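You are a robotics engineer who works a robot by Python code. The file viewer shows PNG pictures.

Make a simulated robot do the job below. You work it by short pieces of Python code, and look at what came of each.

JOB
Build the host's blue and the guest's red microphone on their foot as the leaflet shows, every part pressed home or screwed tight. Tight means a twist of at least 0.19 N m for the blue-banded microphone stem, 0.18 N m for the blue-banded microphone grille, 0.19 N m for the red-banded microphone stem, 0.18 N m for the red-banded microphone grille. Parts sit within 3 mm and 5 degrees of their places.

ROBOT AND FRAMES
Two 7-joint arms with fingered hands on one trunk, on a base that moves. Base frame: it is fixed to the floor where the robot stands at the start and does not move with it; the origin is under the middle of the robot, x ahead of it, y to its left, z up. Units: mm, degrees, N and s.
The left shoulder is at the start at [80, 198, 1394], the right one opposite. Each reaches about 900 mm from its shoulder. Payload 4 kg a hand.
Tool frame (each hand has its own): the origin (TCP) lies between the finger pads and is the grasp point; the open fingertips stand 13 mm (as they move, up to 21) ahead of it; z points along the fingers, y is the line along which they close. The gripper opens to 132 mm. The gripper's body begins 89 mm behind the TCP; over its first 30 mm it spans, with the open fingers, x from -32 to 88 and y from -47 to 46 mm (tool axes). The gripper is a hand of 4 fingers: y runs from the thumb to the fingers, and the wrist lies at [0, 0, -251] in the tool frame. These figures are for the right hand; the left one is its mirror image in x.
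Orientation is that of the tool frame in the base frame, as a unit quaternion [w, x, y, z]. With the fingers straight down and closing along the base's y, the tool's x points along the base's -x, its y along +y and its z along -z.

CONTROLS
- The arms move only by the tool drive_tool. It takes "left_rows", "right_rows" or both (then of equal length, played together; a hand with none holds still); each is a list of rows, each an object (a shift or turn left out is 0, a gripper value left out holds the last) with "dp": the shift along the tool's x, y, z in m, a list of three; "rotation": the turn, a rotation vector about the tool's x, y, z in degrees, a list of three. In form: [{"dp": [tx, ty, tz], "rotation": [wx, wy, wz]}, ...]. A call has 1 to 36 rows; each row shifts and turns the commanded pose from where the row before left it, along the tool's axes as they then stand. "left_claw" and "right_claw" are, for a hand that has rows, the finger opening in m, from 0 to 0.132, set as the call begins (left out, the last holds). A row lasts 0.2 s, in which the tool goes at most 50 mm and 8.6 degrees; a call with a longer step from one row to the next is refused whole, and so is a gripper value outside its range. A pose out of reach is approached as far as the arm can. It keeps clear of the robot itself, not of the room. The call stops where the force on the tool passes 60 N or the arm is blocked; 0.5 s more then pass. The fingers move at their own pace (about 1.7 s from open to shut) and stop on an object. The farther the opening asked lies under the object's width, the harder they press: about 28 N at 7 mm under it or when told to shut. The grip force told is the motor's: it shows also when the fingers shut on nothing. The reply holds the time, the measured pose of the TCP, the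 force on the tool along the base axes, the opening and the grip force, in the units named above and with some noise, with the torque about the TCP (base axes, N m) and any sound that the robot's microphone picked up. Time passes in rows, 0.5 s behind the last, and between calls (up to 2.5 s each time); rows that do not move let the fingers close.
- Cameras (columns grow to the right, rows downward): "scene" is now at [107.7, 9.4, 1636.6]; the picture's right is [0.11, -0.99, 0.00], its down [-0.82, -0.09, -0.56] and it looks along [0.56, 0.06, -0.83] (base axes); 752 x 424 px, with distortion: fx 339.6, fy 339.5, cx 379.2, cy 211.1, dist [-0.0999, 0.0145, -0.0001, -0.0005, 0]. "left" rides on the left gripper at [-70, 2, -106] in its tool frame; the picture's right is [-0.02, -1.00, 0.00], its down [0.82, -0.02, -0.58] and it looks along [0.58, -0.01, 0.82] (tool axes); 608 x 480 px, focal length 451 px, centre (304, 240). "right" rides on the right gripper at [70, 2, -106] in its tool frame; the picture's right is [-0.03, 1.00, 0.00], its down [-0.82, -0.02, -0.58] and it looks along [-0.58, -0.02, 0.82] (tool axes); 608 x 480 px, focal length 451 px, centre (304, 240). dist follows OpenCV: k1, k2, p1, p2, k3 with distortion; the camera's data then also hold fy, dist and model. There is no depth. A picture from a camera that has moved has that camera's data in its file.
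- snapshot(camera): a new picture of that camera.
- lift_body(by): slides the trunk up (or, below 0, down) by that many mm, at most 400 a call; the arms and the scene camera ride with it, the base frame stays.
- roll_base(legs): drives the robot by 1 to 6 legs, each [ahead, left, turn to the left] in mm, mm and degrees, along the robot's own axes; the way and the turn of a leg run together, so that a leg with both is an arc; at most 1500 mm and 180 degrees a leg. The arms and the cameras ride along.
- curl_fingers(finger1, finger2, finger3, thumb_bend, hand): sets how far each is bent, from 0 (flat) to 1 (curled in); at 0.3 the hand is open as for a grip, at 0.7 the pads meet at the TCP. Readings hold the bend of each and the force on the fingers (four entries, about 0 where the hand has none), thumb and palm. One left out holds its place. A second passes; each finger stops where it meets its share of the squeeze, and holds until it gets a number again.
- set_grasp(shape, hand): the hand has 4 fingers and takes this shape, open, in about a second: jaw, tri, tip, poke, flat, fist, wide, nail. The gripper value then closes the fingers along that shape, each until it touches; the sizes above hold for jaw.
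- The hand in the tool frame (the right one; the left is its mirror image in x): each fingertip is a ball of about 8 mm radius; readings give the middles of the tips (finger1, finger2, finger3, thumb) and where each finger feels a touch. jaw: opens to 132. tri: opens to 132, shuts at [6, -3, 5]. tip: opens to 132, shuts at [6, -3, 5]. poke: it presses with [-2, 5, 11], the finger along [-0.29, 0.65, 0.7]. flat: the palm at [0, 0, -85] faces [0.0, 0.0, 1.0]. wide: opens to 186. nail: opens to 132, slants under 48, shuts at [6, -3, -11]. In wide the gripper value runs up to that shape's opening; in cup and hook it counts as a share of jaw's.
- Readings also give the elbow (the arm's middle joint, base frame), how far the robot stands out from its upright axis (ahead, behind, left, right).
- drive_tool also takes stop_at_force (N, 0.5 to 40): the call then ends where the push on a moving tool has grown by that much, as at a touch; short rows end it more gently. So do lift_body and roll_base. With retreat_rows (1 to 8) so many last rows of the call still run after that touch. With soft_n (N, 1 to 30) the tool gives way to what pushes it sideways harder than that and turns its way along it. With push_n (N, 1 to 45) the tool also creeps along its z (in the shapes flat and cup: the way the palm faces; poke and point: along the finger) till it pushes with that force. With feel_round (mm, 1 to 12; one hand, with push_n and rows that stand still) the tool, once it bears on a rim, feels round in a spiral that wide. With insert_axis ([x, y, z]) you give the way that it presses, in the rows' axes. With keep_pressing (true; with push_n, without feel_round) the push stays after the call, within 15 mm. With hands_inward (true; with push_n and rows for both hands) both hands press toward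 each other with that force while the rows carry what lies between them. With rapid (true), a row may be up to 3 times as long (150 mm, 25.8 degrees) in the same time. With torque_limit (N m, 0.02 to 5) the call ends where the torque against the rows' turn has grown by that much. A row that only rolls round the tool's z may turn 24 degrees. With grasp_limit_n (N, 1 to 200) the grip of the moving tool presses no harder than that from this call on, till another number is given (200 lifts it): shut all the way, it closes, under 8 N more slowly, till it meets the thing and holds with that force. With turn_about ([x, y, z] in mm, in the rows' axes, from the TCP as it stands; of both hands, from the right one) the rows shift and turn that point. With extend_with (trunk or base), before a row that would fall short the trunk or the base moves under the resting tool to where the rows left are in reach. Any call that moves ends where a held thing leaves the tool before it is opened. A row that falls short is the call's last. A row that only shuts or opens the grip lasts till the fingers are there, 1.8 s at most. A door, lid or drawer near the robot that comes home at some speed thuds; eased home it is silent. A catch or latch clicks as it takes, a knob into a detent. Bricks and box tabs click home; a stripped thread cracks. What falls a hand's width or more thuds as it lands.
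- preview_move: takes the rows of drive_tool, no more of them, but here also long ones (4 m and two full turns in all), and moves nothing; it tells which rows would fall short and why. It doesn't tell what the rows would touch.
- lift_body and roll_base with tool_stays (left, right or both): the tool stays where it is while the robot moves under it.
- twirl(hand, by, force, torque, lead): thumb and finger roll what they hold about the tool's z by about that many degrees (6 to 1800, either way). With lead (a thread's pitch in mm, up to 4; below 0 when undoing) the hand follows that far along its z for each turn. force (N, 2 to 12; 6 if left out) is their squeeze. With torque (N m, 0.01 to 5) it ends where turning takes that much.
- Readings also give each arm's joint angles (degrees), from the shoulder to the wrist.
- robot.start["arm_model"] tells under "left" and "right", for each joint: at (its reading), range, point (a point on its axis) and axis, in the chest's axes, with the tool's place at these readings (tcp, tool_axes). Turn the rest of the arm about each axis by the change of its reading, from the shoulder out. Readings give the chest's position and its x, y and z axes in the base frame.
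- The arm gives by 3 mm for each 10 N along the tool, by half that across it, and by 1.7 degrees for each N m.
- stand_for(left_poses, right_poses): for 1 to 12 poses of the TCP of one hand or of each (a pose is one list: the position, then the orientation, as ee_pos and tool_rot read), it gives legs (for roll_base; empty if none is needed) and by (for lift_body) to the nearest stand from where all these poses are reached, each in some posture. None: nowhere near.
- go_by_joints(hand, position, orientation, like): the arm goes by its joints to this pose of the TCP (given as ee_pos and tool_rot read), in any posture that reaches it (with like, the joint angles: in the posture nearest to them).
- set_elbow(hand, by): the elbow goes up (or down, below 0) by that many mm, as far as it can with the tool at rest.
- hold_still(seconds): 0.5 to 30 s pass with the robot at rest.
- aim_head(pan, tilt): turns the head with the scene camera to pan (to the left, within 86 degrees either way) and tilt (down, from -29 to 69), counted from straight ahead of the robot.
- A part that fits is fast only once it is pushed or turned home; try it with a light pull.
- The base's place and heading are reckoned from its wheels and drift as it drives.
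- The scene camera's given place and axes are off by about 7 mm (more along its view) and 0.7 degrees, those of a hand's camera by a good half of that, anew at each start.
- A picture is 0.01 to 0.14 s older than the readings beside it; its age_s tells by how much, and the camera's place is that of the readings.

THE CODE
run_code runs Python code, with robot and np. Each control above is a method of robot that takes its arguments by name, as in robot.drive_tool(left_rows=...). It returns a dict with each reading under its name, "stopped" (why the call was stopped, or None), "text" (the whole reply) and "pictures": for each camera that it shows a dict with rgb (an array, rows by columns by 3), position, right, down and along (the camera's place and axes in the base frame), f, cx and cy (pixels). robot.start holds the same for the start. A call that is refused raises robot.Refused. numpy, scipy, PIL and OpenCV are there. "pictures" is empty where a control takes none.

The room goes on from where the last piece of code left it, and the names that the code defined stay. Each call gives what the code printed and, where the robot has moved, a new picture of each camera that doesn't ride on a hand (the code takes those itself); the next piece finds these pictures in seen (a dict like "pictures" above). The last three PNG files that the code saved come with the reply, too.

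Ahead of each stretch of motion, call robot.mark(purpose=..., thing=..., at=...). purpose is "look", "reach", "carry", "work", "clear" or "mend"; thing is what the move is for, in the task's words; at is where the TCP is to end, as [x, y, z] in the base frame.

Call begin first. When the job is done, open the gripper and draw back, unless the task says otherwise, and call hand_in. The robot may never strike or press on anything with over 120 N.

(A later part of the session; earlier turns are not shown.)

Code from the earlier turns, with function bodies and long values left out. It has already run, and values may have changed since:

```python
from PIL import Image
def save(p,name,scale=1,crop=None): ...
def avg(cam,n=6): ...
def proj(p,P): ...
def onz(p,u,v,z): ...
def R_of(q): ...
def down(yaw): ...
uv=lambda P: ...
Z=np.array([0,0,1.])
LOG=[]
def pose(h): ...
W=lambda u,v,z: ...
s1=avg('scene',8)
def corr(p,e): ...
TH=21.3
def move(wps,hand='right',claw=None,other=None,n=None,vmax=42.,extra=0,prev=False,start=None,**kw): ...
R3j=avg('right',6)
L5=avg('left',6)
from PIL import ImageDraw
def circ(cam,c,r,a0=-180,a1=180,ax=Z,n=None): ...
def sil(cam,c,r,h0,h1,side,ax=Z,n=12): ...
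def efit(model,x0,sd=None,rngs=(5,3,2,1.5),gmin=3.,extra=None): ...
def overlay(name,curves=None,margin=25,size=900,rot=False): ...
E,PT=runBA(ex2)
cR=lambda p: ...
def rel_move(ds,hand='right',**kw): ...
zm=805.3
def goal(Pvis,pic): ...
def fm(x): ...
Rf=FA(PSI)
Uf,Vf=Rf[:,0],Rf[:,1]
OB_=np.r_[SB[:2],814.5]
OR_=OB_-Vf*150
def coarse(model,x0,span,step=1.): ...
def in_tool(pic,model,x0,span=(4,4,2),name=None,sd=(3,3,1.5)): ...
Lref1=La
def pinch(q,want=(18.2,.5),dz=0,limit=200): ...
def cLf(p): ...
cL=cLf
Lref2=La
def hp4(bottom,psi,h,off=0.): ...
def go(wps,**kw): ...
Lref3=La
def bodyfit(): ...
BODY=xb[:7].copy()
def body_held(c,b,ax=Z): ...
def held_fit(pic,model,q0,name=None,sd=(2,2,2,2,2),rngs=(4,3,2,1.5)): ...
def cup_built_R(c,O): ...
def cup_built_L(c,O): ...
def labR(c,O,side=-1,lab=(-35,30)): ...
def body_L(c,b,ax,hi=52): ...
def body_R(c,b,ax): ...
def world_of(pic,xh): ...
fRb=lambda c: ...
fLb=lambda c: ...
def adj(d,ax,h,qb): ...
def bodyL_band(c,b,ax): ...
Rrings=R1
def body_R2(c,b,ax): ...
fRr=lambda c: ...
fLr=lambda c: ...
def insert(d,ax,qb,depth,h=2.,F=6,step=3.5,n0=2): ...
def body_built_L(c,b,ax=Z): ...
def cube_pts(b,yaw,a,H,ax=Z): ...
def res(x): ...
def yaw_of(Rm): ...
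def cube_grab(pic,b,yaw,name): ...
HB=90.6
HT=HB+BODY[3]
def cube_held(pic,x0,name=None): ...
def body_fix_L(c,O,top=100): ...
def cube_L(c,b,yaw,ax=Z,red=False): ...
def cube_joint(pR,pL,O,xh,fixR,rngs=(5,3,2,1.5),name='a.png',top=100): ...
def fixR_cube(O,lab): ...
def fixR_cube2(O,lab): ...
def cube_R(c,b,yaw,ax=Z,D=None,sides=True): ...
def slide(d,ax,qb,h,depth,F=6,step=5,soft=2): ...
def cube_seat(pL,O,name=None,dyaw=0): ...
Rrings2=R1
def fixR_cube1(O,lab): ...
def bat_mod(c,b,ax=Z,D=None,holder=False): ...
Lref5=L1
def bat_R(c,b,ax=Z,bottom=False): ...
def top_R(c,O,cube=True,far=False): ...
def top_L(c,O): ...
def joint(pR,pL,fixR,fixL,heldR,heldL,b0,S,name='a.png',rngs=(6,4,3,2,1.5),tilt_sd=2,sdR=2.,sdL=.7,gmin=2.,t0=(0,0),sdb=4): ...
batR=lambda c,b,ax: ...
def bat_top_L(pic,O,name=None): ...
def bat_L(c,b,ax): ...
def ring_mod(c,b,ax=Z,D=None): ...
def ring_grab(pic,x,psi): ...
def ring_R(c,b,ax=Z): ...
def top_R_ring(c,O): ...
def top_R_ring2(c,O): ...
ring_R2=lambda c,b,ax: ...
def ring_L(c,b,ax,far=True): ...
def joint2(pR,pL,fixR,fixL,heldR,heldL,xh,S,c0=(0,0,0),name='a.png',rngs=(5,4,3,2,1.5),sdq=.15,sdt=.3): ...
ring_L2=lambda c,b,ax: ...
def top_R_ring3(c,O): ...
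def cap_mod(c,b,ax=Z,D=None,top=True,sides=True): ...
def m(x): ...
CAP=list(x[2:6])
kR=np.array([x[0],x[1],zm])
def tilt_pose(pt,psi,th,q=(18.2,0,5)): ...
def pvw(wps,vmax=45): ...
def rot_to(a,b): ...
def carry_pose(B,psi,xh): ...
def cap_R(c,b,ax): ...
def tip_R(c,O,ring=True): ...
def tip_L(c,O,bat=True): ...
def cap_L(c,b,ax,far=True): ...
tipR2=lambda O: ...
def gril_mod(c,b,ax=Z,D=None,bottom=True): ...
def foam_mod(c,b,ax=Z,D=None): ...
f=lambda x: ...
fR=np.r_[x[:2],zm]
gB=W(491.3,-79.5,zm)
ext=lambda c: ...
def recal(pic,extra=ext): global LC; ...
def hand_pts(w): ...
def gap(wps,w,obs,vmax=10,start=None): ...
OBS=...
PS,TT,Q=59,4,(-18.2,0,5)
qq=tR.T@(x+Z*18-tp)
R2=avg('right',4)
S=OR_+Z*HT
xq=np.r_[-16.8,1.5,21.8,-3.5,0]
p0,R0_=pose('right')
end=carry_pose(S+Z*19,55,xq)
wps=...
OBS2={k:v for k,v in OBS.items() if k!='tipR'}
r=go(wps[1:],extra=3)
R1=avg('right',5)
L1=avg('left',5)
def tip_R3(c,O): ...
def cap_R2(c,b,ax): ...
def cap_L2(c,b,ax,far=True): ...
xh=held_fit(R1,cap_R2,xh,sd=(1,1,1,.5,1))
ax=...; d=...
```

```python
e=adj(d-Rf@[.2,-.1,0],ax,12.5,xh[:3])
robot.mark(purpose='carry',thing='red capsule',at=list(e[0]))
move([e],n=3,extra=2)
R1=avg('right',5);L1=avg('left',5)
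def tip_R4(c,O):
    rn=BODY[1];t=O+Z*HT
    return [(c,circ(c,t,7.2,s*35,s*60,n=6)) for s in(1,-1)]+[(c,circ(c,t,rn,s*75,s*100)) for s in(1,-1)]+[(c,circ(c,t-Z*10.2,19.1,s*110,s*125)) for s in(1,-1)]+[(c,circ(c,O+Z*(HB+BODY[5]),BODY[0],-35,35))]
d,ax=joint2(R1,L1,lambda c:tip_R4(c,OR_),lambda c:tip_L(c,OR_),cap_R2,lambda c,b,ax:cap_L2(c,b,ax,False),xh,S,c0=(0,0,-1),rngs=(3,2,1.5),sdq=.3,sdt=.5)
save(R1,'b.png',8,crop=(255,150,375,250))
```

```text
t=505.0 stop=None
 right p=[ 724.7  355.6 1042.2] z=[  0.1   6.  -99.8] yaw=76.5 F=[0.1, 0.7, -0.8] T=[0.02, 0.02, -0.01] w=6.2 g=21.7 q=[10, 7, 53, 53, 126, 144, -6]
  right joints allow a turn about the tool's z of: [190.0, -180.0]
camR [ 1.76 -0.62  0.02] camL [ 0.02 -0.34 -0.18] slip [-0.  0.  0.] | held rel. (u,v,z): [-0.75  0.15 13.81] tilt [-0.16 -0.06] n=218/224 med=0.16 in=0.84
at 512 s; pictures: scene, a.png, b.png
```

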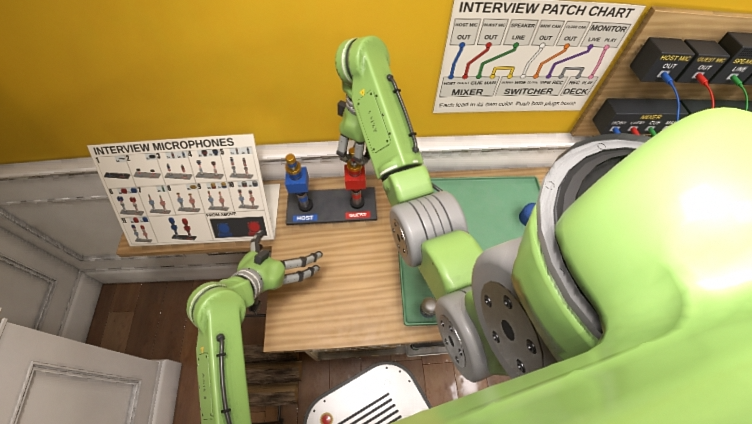

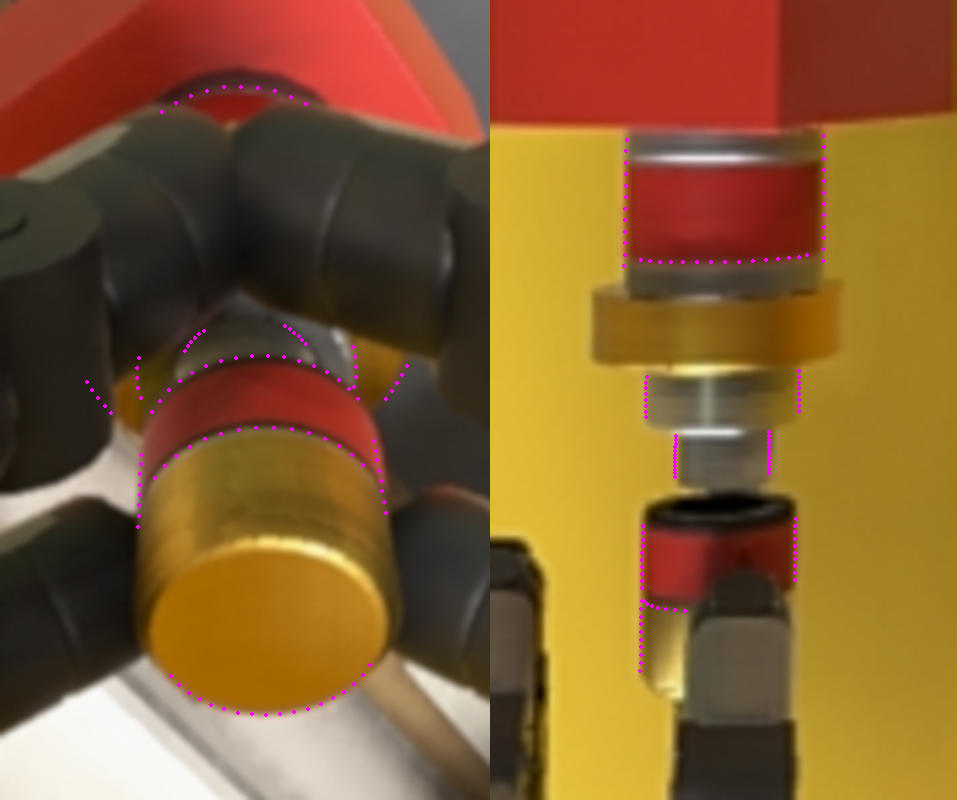

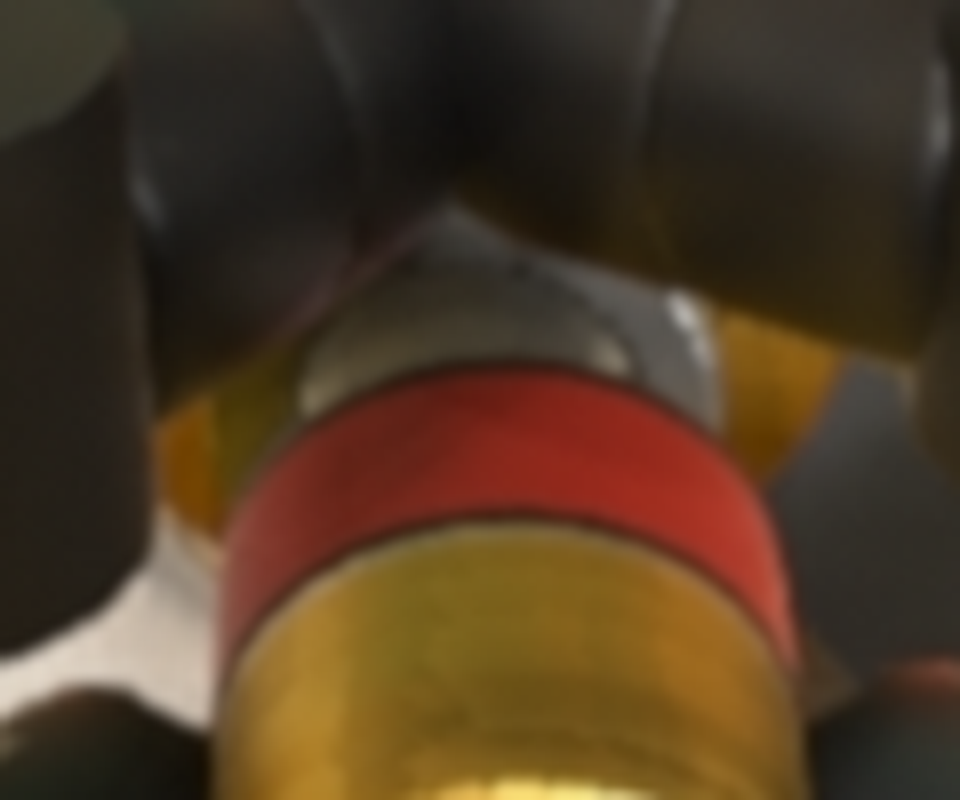

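```python
robot.mark(purpose='carry',thing='red capsule',at=list(pose('right')[0]-Z*14))
z0=pose('right')[0][2]
r=rel_move([Uf*.75-Vf*.05-Z*1.5]+[-Z*2.5]*8,stop_at_force=6)
print(z0-r['right_ee_pos'][2],r['right_finger forces'])
R1=avg('right',3);L1=avg('left',3);save(R1,'b.png',4,crop=(220,110,420,320));Image.fromarray(L1['rgb']).rotate(180).crop((330,40,460,180)).resize((780,840),Image.LANCZOS).save('c.png')
```

```text
t=515.4 stop=stopped in row 9 (right hand): the force on the tool changed by as much as was asked; the commanded pose now lies on the row's line, as far along as the tool got
 right p=[ 726.5  355.6 1028.9] z=[  0.6   6.6 -99.8] yaw=76.5 F=[0.2, -0.3, 1.7] T=[0.01, -0.01, 0.0] w=6.1 g=21.8 q=[10, 8, 50, 54, 128, 142, -4]
  right joints allow a turn about the tool's z of: [190.0, -180.0] | heard: snap | stopped in row 9 (right hand): the force on the tool changed by as much as was asked; the commanded pose now lies on the row's line, as far along as the tool got
13.299999999999955 [0.0, 20.1, 21.1, 0.1, 0.0, 0.0]
at 520 s; pictures: scene, b.png, c.png
```

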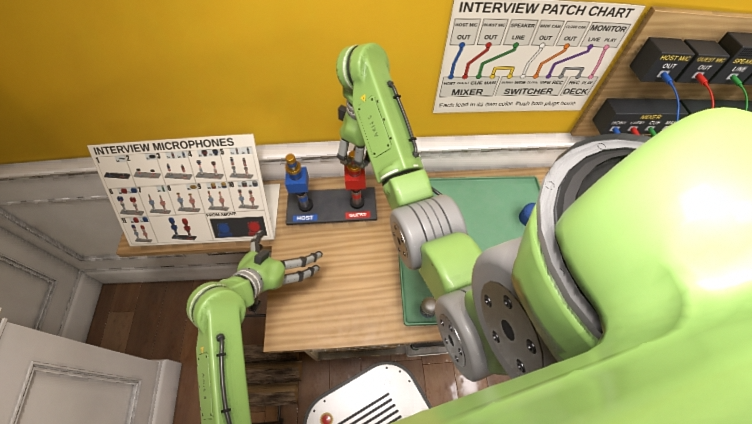

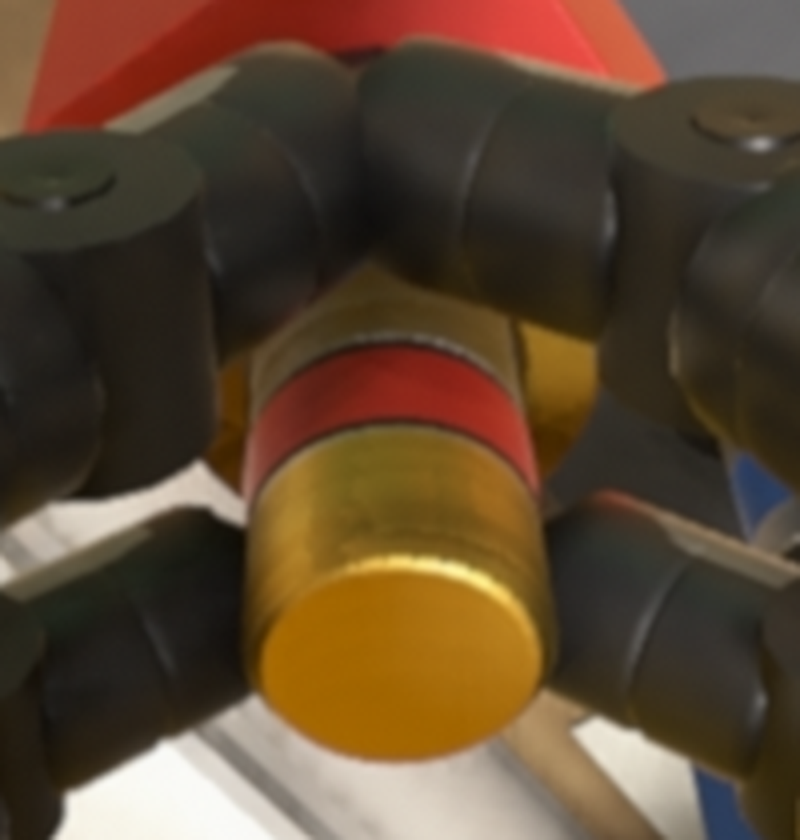

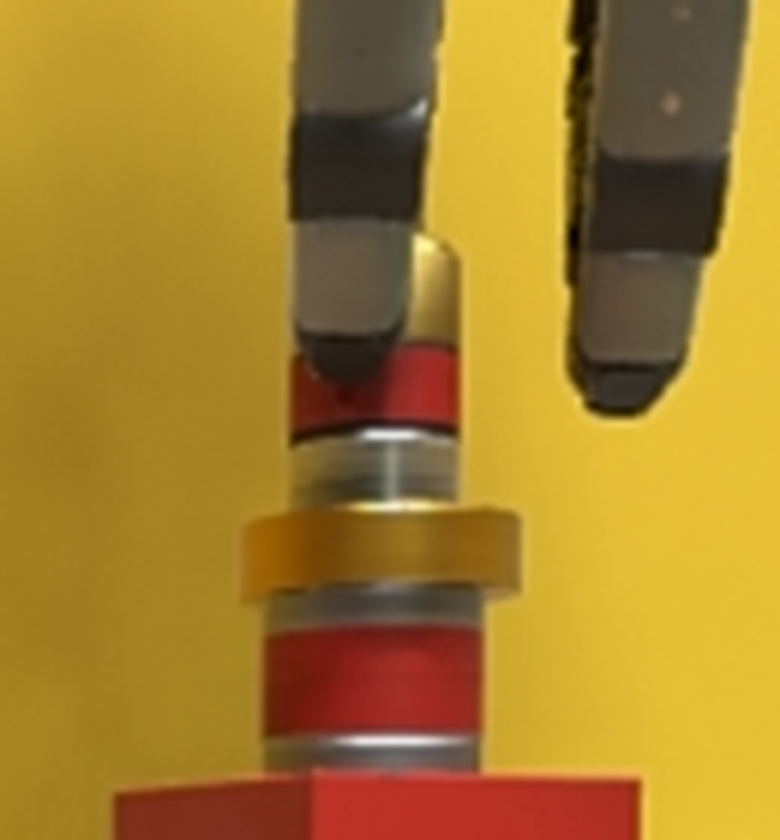

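```python
Image.fromarray(L1['rgb']).rotate(180).crop((470,265,540,340)).resize((840,900),Image.LANCZOS).save('b.png')
cl_=cLf(L1);c3=cR(Rrings2);c4=cR(Rrings)
def f(x):
    b=np.r_[x[:2],zm];D=x[2:5]
    return gril_mod(cl_,b,D=D)[:2]+[(cl_,circ(cl_,b,D[0],-60,20)),(cl_,sil(cl_,b,D[0],2,D[2]-1,-1))]+gril_mod(c3,b+x[5:8],D=D)+gril_mod(c4,b+x[8:11],D=D)[1:]
gR=W(768,-80,zm)
x0=np.r_[gR[:2],20.9,10,36,np.zeros(6)]
for cc in(c3,c4,cl_):
    x=coarse(lambda x:gril_mod(cc,np.r_[x[:2],zm],D=x0[2:5]),x0[:2],(6,6));print(uv(np.r_[x,0]))
x=efit(f,x0,sd=[3,3,2,2,3]+[2,2,1]*2,rngs=(5,3,2,1.5),gmin=2);print(x,uv(np.r_[x[:2],zm]),efit.q);overlay('a.png',size=600)
```

```text
[764.59 -72.23   0.  ]
[764.59 -72.23   0.  ]
[773.59 -82.18   0.  ]
[752.97 203.35  16.48   4.88  33.6  -10.23   0.82   0.3    0.     0.     0.  ] [775.4  -84.05 805.3 ] n=44/190 med=0.38 in=0.66
at 520 s; pictures: b.png, a.png
```

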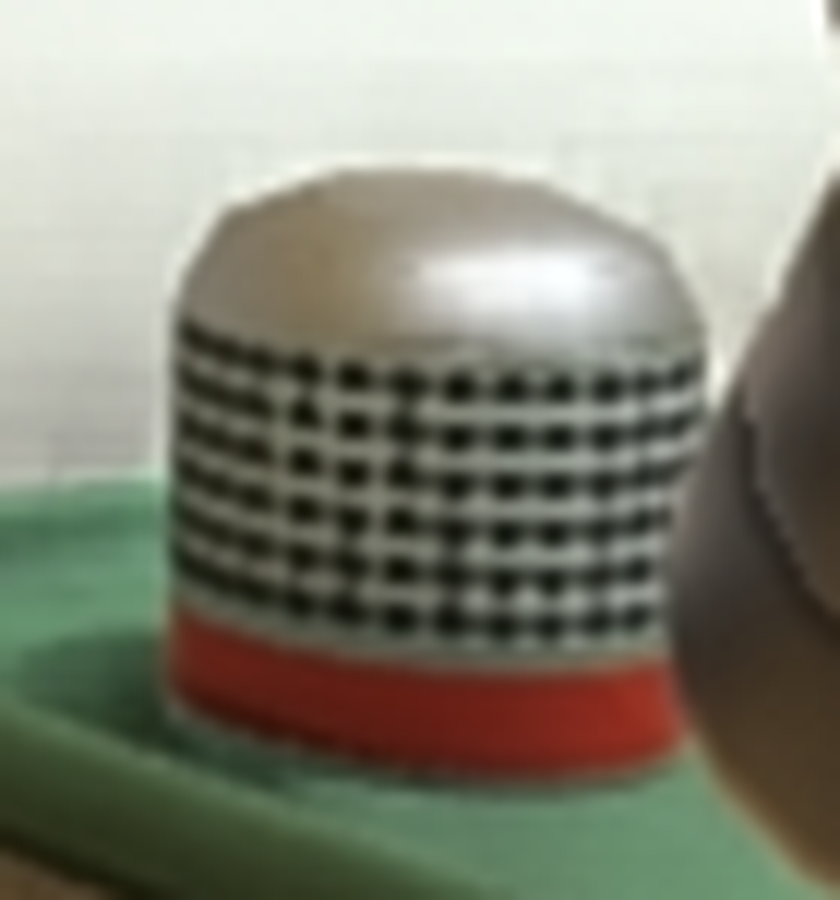

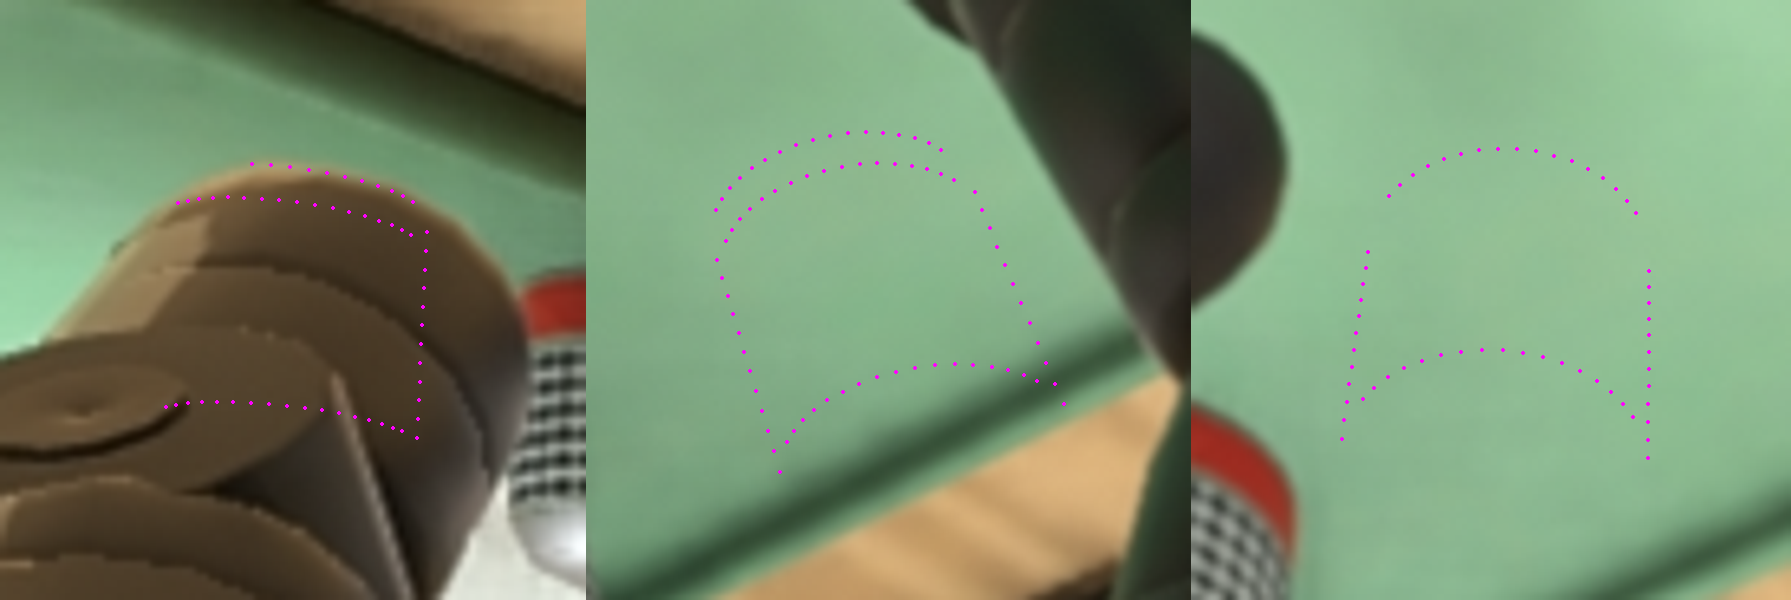

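```python
for cc,px in((c3,(571/1.5,595/1.5)),(c4,(322/1.5,452/1.5)),(cl_,(608-(470+445/12),480-(265+785/12)))):
    P=onz(cc,*px,zm);dv=P-np.array(cc['position']);dv[2]=0;P=P+dv/np.linalg.norm(dv)*20.9;print(uv(P))
    if cc is c3: gR=P.copy()
x0=np.r_[gR[:2],20.9,10,37,np.zeros(6)]
x=efit(f,x0,sd=[3,3,2,2,3]+[2,2,1]*2,rngs=(4,3,2,1.5),gmin=2);print(x,uv(np.r_[x[:2],zm]),efit.q);overlay('a.png',size=600)
```

```text
[838.07 -80.41 805.3 ]
[841.12 -80.14 805.3 ]
[834.27 -80.91 805.3 ]
[805.92 230.23  21.17  13.38  35.48   6.    -1.83  -0.21   5.55   1.19  -0.49] [834.51 -78.25 805.3 ] n=181/190 med=0.21 in=0.88
at 520 s; pictures: a.png
```

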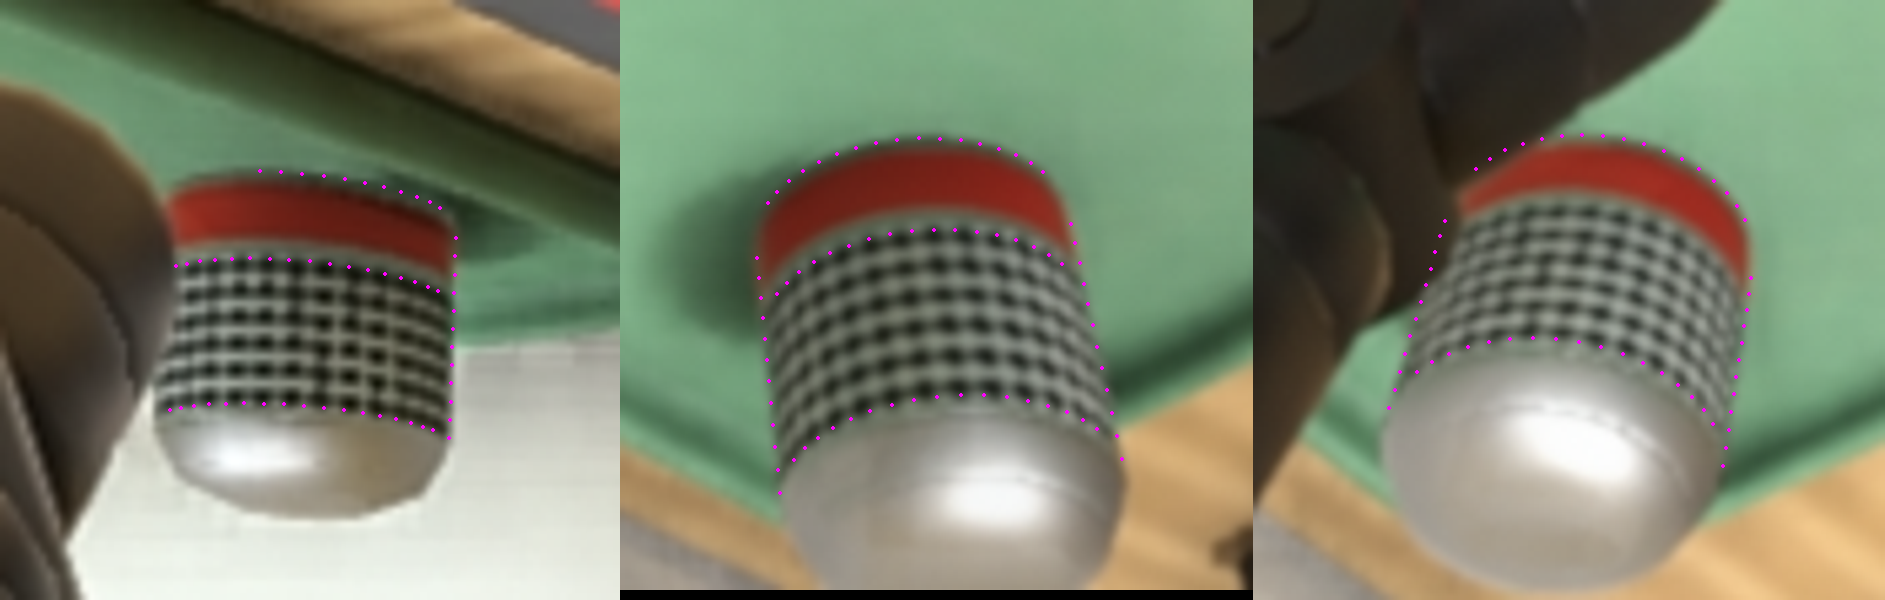

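```python
gR=W(839,-80,zm)
cs=corr(s1,E['scene']) if 'scene' in E else s1
print(uv(onz(cs,662/2,372/2,zm+35)))
ims=[]
for pic,cc in((s1,cs),(L5,cL(L5)),(Lref1,cL(Lref1)),(Lref2,cL(Lref2)),(Lref3,cL(Lref3)),(R3j,cR(R3j))):
    im=Image.fromarray(pic['rgb']).copy();dr=ImageDraw.Draw(im)
    for P,col in((gR,(255,0,255)),(W(768,-80,zm),(255,255,0))):
        for a,b in proj(cc,np.vstack([circ(cc,P,21),circ(cc,P+Z*36,21)])): dr.point((a,b),fill=col)
    ims.append(im.resize((608,480)) if im.width!=608 else im)
o=Image.new('RGB',(608*3,960))
for i,im in enumerate(ims): o.paste(im,(608*(i%3),480*(i//3)))
o.save('a.png')
```

```text
[768.83 -74.33 840.3 ]
at 520 s; pictures: a.png
```

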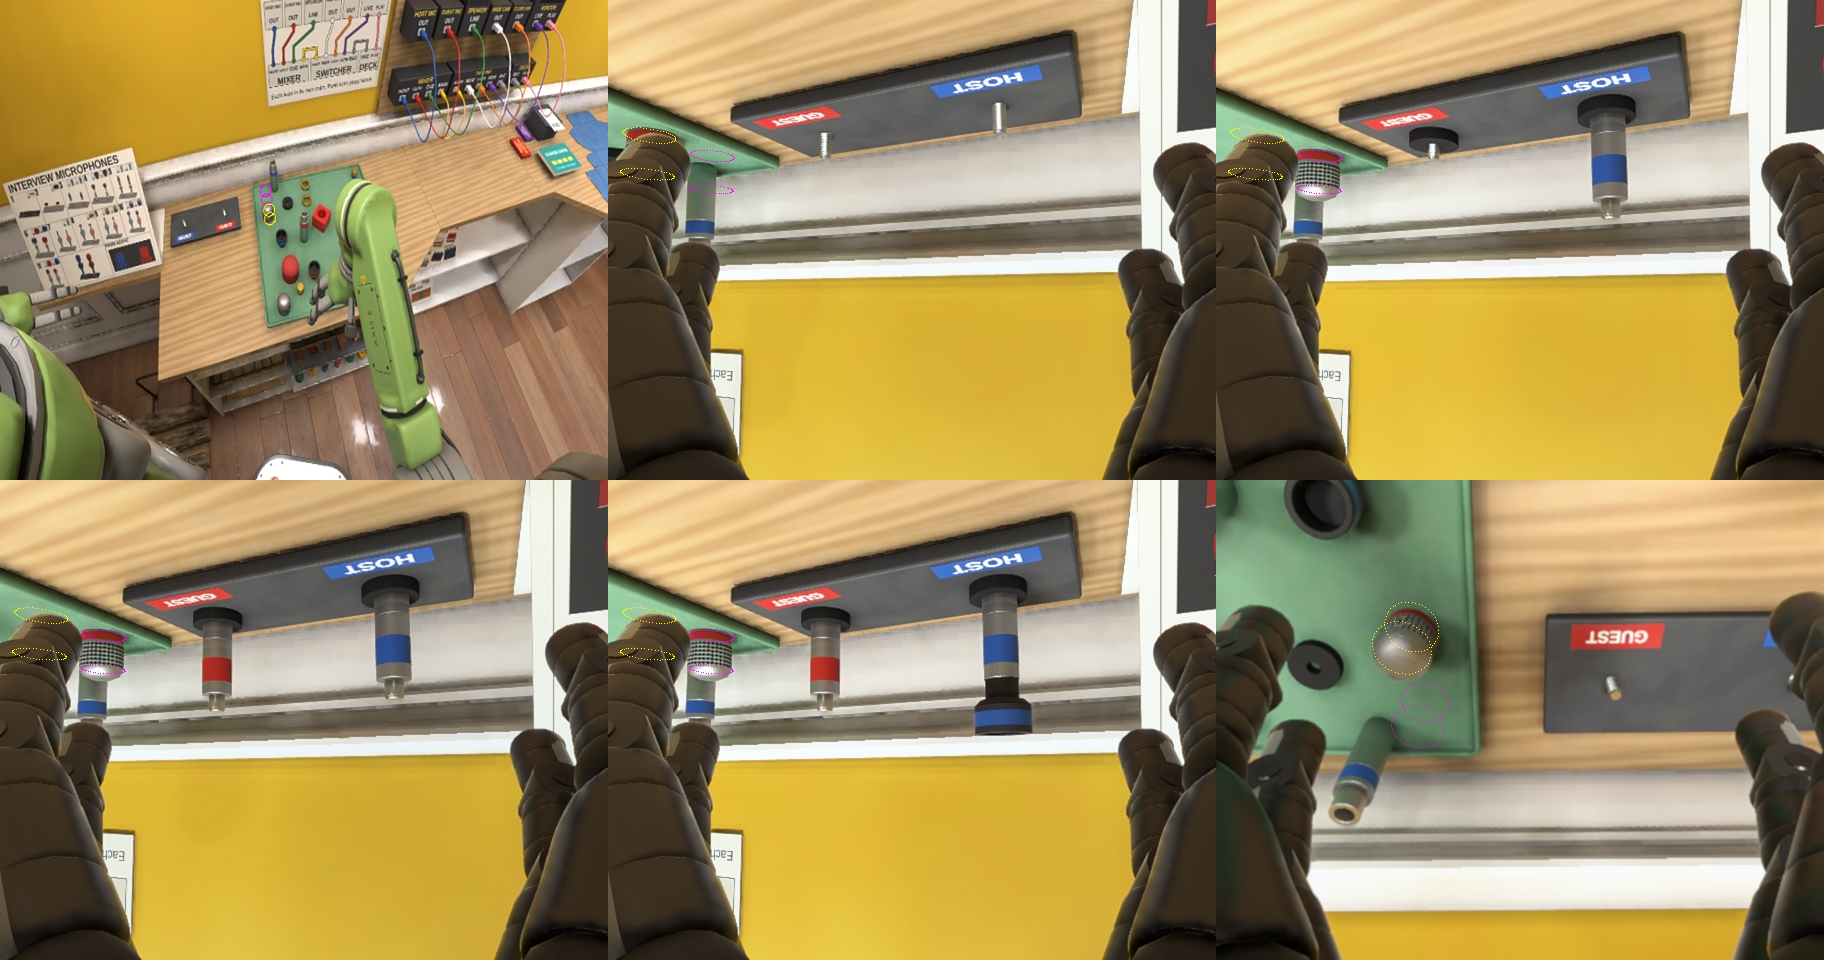

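```python
ims=[]
for nm in('R5','R6','R7','Lw','Rb_','Rs1'):
    pic=globals()[nm];cc=cL(pic) if nm[0]=='L' else cR(pic)
    im=Image.fromarray(pic['rgb']).copy();dr=ImageDraw.Draw(im)
    for P,col in((gR,(255,0,255)),(W(768,-80,zm),(255,255,0))):
        for a,b in proj(cc,np.vstack([circ(cc,P,21),circ(cc,P+Z*36,21)])): dr.point((a,b),fill=col)
    dr.text((5,5),nm+' t=%s'%pic.get('t',''),fill=(255,255,255));ims.append(im)
o=Image.new('RGB',(608*3,960))
for i,im in enumerate(ims): o.paste(im,(608*(i%3),480*(i//3)))
o.save('a.png')
for l in LOG:
    if 'right_ee_pos' in l and l['t']<75: print(l['t'],np.round(uv(np.array(l['right_ee_pos']))),round(yaw_of(R_of(l['right_tool_rot']))-TH),l['right_width'],l.get('stopped'),[s for s in l['text'].split('\n') if 'heard' in s])
```

```text
5.7 [ 336. -193. 1046.] -21 132.0 None []
13.2 [ 551.  180. 1046.] 25 132.0 None []
14.6 [ 551.  180. 1046.] 25 132.0 None []
15.5 [ 551.  180. 1046.] 25 132.0 None []
18.2 [ 690.   10. 1030.] 0 43.7 None []
19.1 [ 690.   10. 1030.] 0 126.2 None []
20.8 [ 785. -149. 1030.] 0 45.1 None []
22.9 [ 785. -151.  911.] 0 38.9 None []
24.0 [ 795. -161.  836.] 0 38.9 None []
25.6 [ 795. -161.  819.] 0 39.3 stopped in row 4 (right hand): the force on the tool changed by as much as was asked; the commanded pose now lies on the row's line, as far along as the tool got []
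26.7 [ 795. -161.  819.] 0 23.1 None []
31.1 [818. 229. 862.] 0 20.2 None []
33.9 [817. 230. 831.] 0 20.3 stopped in row 9 (right hand): the force on the tool changed by as much as was asked; the commanded pose now lies on the row's line, as far along as the tool got []
35.4 [817. 229. 831.] 0 40.6 None []
40.6 [ 505. -334.  919.] -52 37.7 None []
41.9 [ 503. -331.  834.] -50 37.7 None []
43.5 [ 503. -330.  820.] -50 38.2 stopped in row 4 (right hand): the force on the tool changed by as much as was asked; the commanded pose now lies on the row's line, as far along as the tool got []
44.5 [ 504. -331.  822.] -50 22.1 None []
49.0 [814.  82. 858.] 0 22.0 None []
51.5 [815.  80. 830.] 0 22.1 stopped in row 9 (right hand): the force on the tool changed by as much as was asked; the commanded pose now lies on the row's line, as far along as the tool got []
53.0 [815.  79. 830.] 0 39.2 None []
56.6 [ 581. -325.  911.] 60 37.3 None []
57.8 [ 583. -321.  859.] 60 37.3 None []
59.9 [ 581. -322.  858.] 60 13.4 None []
65.4 [814. 249. 902.] 100 13.3 None []
67.4 [812. 252. 884.] 100 13.0 stopped in row 7 (right hand): the force on the tool changed by as much as was asked; the commanded pose now lies on the row's line, as far along as the tool got []
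71.3 [831. 217. 882.] -40 13.1 None []
at 520 s; pictures: a.png
```

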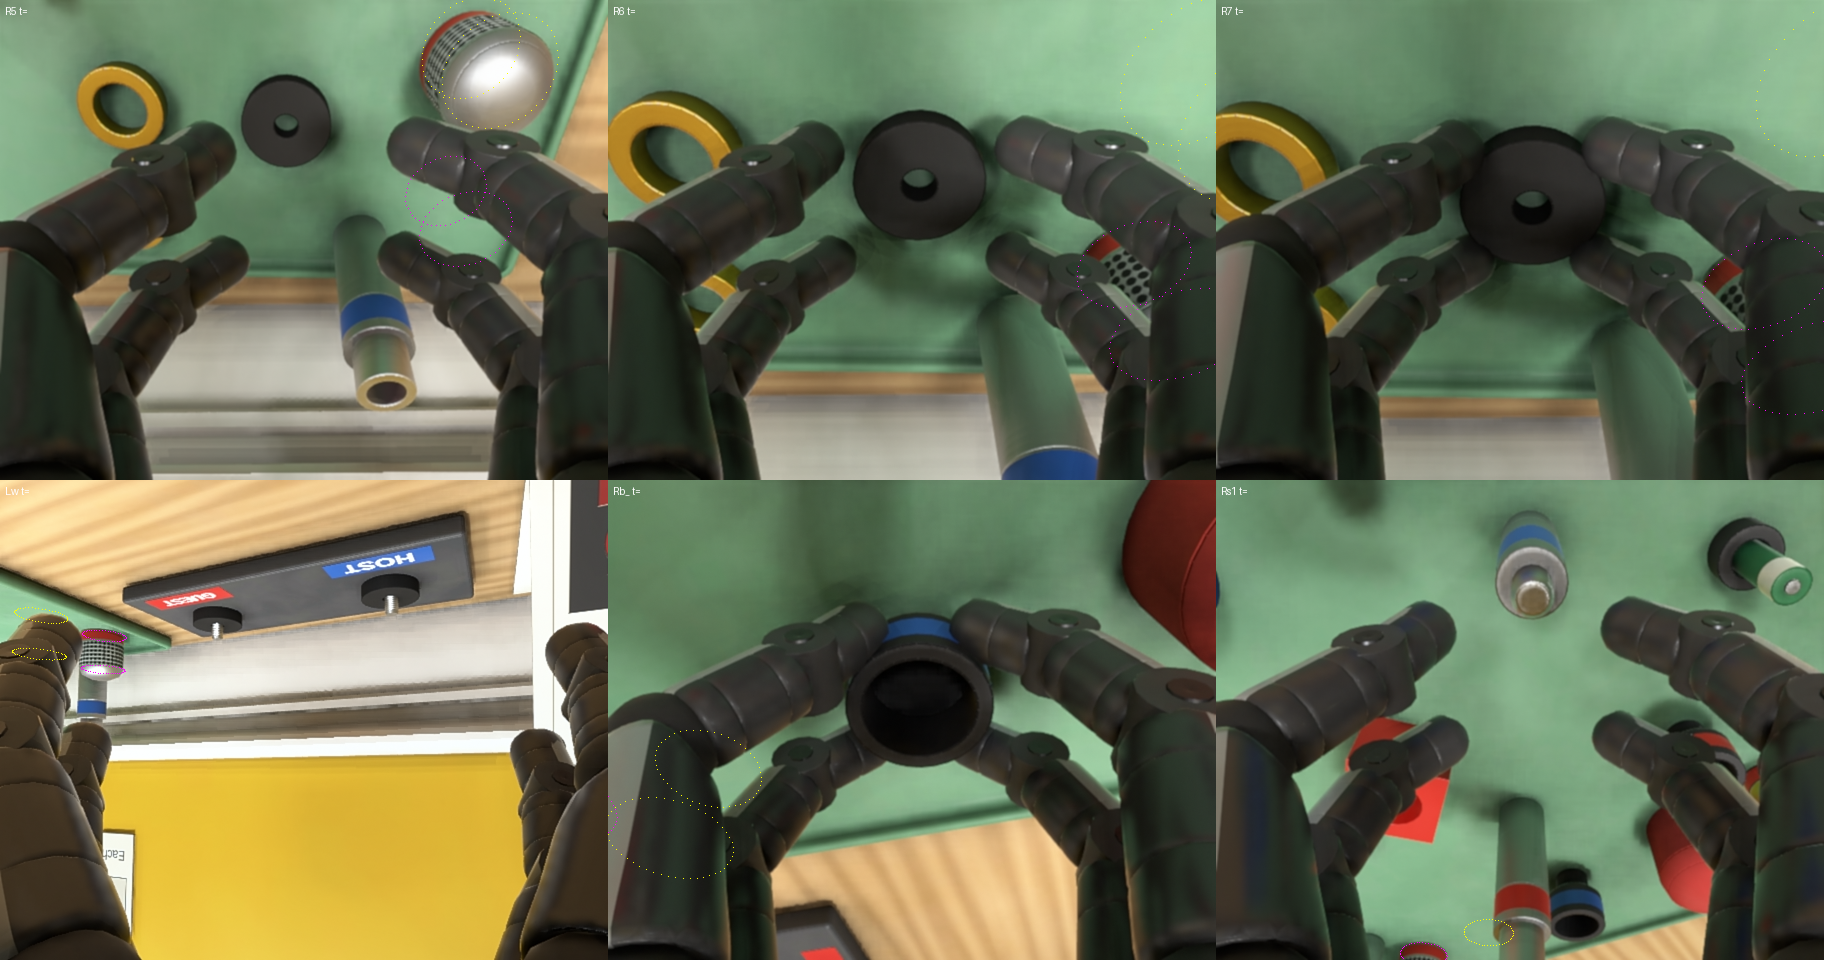

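```python
GRIL=[21.1,11.3,35.5]
robot.mark(purpose='clear',thing='red capsule',at=list(pose('right')[0]+Z*35))
r=rel_move([Z*0]*3,claw=44,grasp_limit_n=200)
p0,R0_=pose('right')
e=hp4(gR,5,82)
wps=[(p0+Z*20,R0_),(p0+Z*36,down(TH+52)),(W(810,0,1060),down(TH+35)),(W(825,-70,975),down(TH+12)),e]
OBS={'foamR':(fR,28.6,60),'grilB':(gB,21,48),'micR':(OR_,37,150),'ringR':(OR_,19.5,184),'tipR':(OR_,11.5,219),'tipB':(OB_,19,222)}
print(gap(wps,44,OBS))
robot.mark(purpose='reach',thing='red grille',at=list(e[0]))
go(wps,extra=2)
R1=avg('right',4);save(R1,'b.png',1.5)
q,x=in_tool(R1,gril_mod,gR,span=(6,6,2),name='a.png')
Lref7=avg('left',5);Image.fromarray(Lref7['rgb']).rotate(180).crop((140,40,470,260)).resize((1320,880),Image.LANCZOS).save('c.png')
```

```text
t=522.0 stop=None
 right p=[ 726.7  355.8 1027.1] z=[  0.5   6.5 -99.8] yaw=76.5 F=[0.0, -0.1, -0.3] T=[-0.03, 0.03, 0.0] w=43.1 g=0.2 q=[10, 8, 50, 54, 128, 142, -4]
  right joints allow a turn about the tool's z of: [190.0, -180.0]
{'foamR': np.float64(188.4), 'grilB': np.float64(269.3), 'micR': np.float64(52.4), 'ringR': np.float64(22.2), 'tipR': np.float64(9.2), 'tipB': np.float64(99.2)}
t=524.8 stop=None
 right p=[809.5 227.8 889.2] z=[  -0.7   -0.4 -100. ] yaw=26.0 F=[-0.2, -0.3, 0.4] T=[0.01, -0.02, 0.0] w=43.1 g=0.1 q=[26, 21, 20, 52, 143, 114, 47]
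  right joints allow a turn about the tool's z of: [120.0, -220.0]
seen at [812.21 228.46 804.3 ] in tool [-1.58  1.02 84.96] n=74/75 med=0.47 in=0.55
at 525 s; pictures: scene, b.png, a.png, c.png
```

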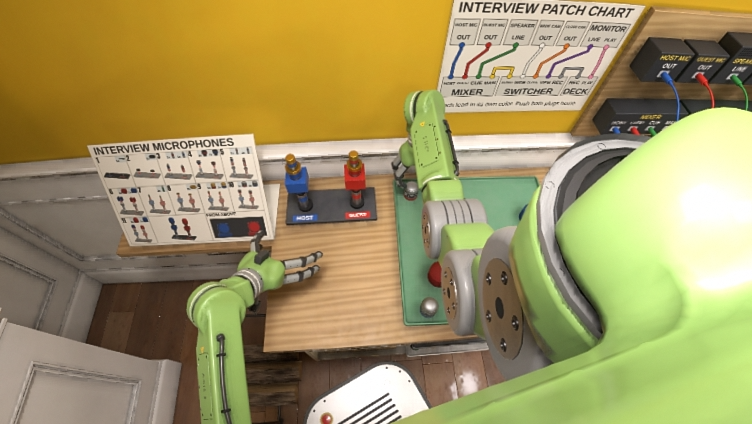

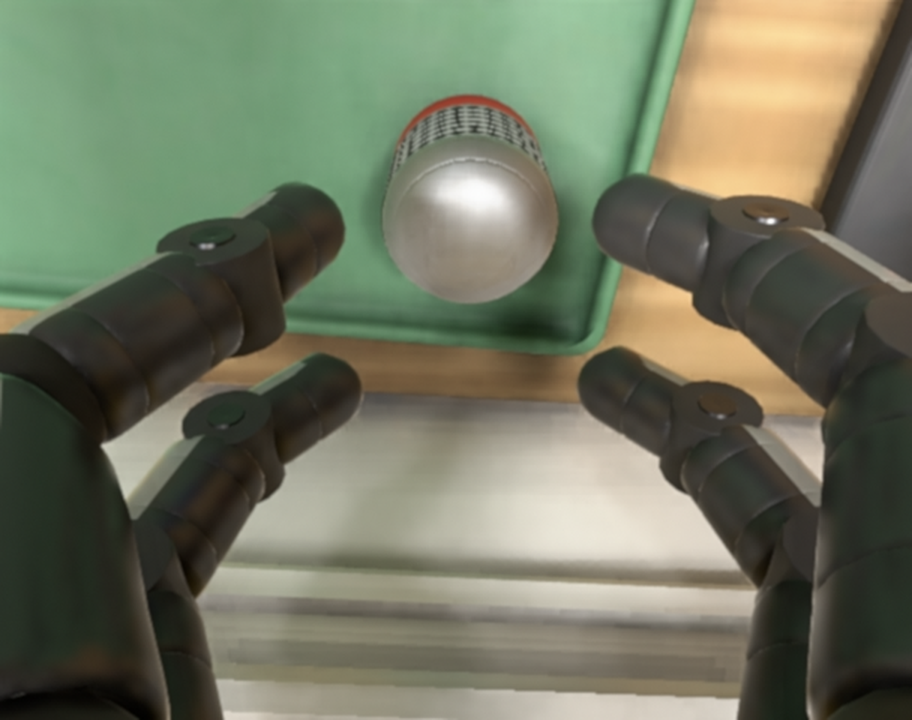

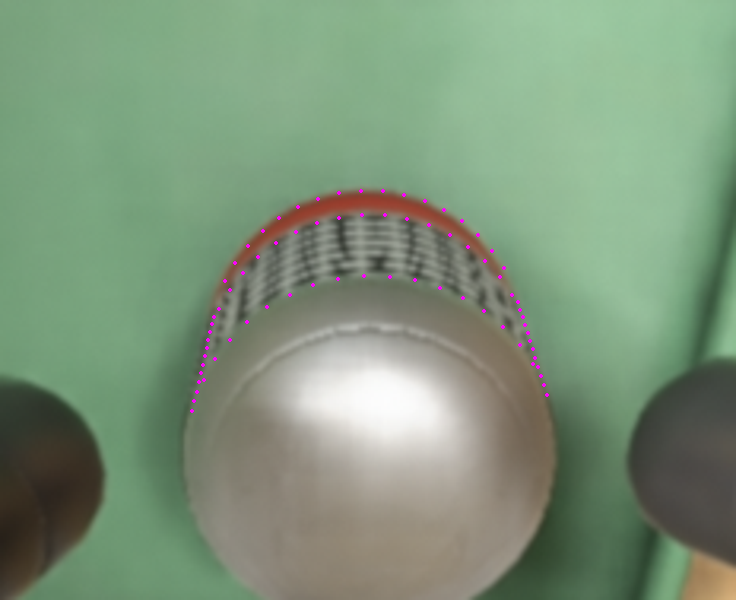

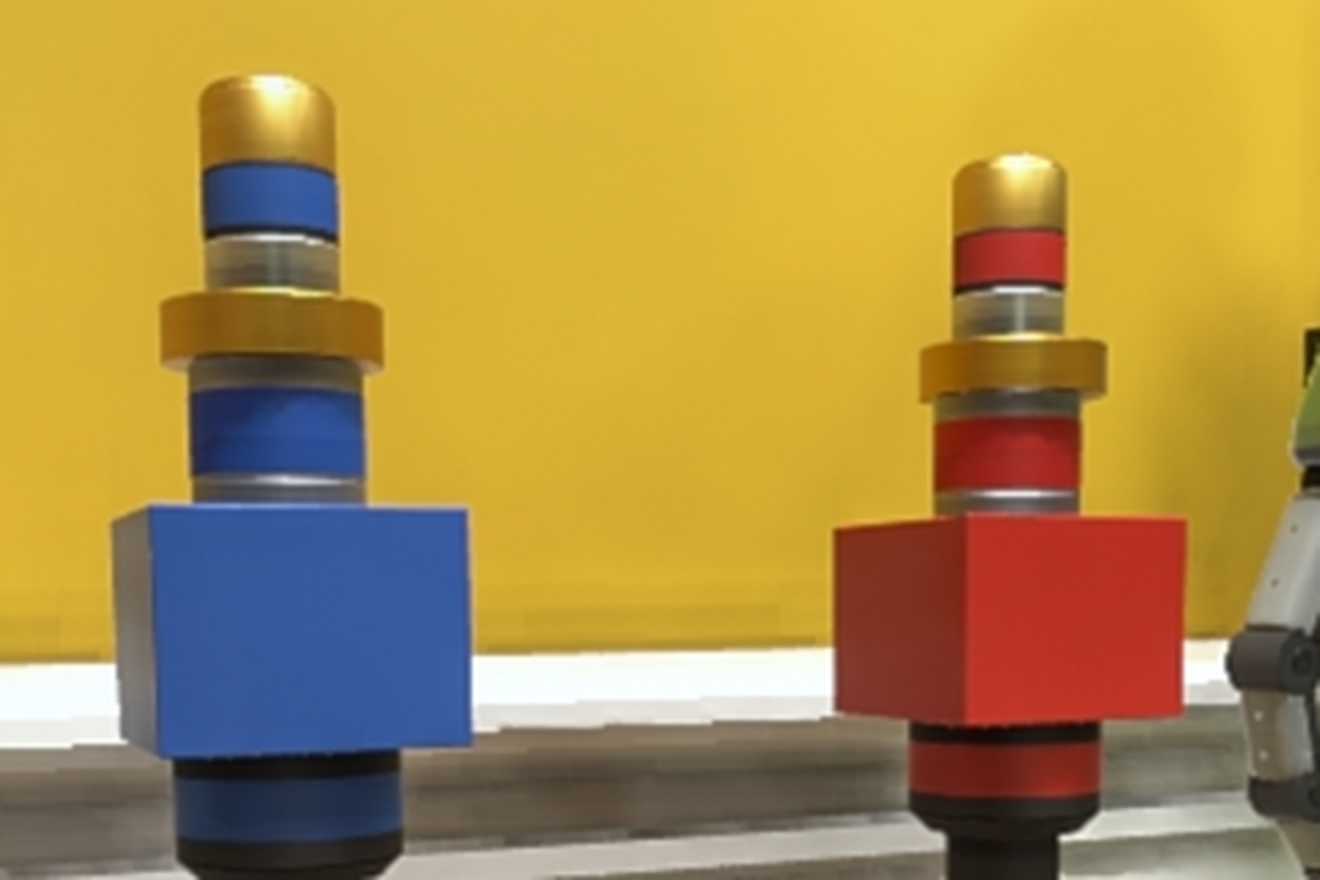

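```python
Rg1=R1;xg1=x.copy()
tgt=goal(np.r_[x[:2],zm+.3]+Z*29,R1);Rm=down(TH+5)
robot.mark(purpose='reach',thing='red grille',at=list(tgt))
go([(tgt+Z*38,Rm),(tgt,Rm)],vmax=22,extra=2)
R1=avg('right',5);save(R1,'b.png',3,crop=(200,70,430,320));Rg2=R1
def gril_full(c,b,ax=Z,D=None,w=60,sides=True,far=True):
    r,h0,hb,hm,r2,h2=D if D is not None else GRL
    o=[(c,circ(c,b+ax*h0,r,-w,w,ax=ax,n=12)),(c,circ(c,b+ax*hb,r,-w,w,ax=ax,n=12))]
    if far: o+=[(c,circ(c,b+ax*h2,r2,150,210,ax=ax,n=12)),(c,circ(c,b+ax*hm,r,92,112,ax=ax,n=6)),(c,circ(c,b+ax*hm,r,-112,-92,ax=ax,n=6))]
    if sides: o+=[(c,sil(c,b,r,2,hm-1,s,ax=ax)) for s in(1,-1)]
    return o
ca,cb=cR(Rg1),cR(Rg2);cl_=cLf(Lref5)
def f(x):
    b=np.r_[x[:2],zm];return gril_full(cb,b,D=x[2:8])+gril_full(ca,b+x[8:11],D=x[2:8])
x0=np.r_[x[:2],21.1,1,10.5,38,17,45,0,0,0];x0=coarse(lambda x:gril_full(cb,np.r_[x[:2],zm],D=x0[2:8]),x0,(3,3))
x=efit(f,x0,sd=[3,3,1,1,2,2,2,3,2,2,1],rngs=(5,3,2,1.5),gmin=2);print(x,efit.q);overlay('a.png',size=700)
```

```text
t=526.0 stop=None
 right p=[810.9 228.7 833.4] z=[  -0.     0.2 -100. ] yaw=26.5 F=[-0.4, -0.7, -0.2] T=[0.0, -0.02, 0.01] w=43.1 g=0.1 q=[26, 26, 11, 45, 150, 99, 54]
  right joints allow a turn about the tool's z of: [120.0, -230.0]
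[810.59 229.88  21.12   0.94  10.42  37.37  14.44  47.51  -0.47  -1.74   4.64] n=133/144 med=0.25 in=0.71
at 526 s; pictures: scene, b.png, a.png
```

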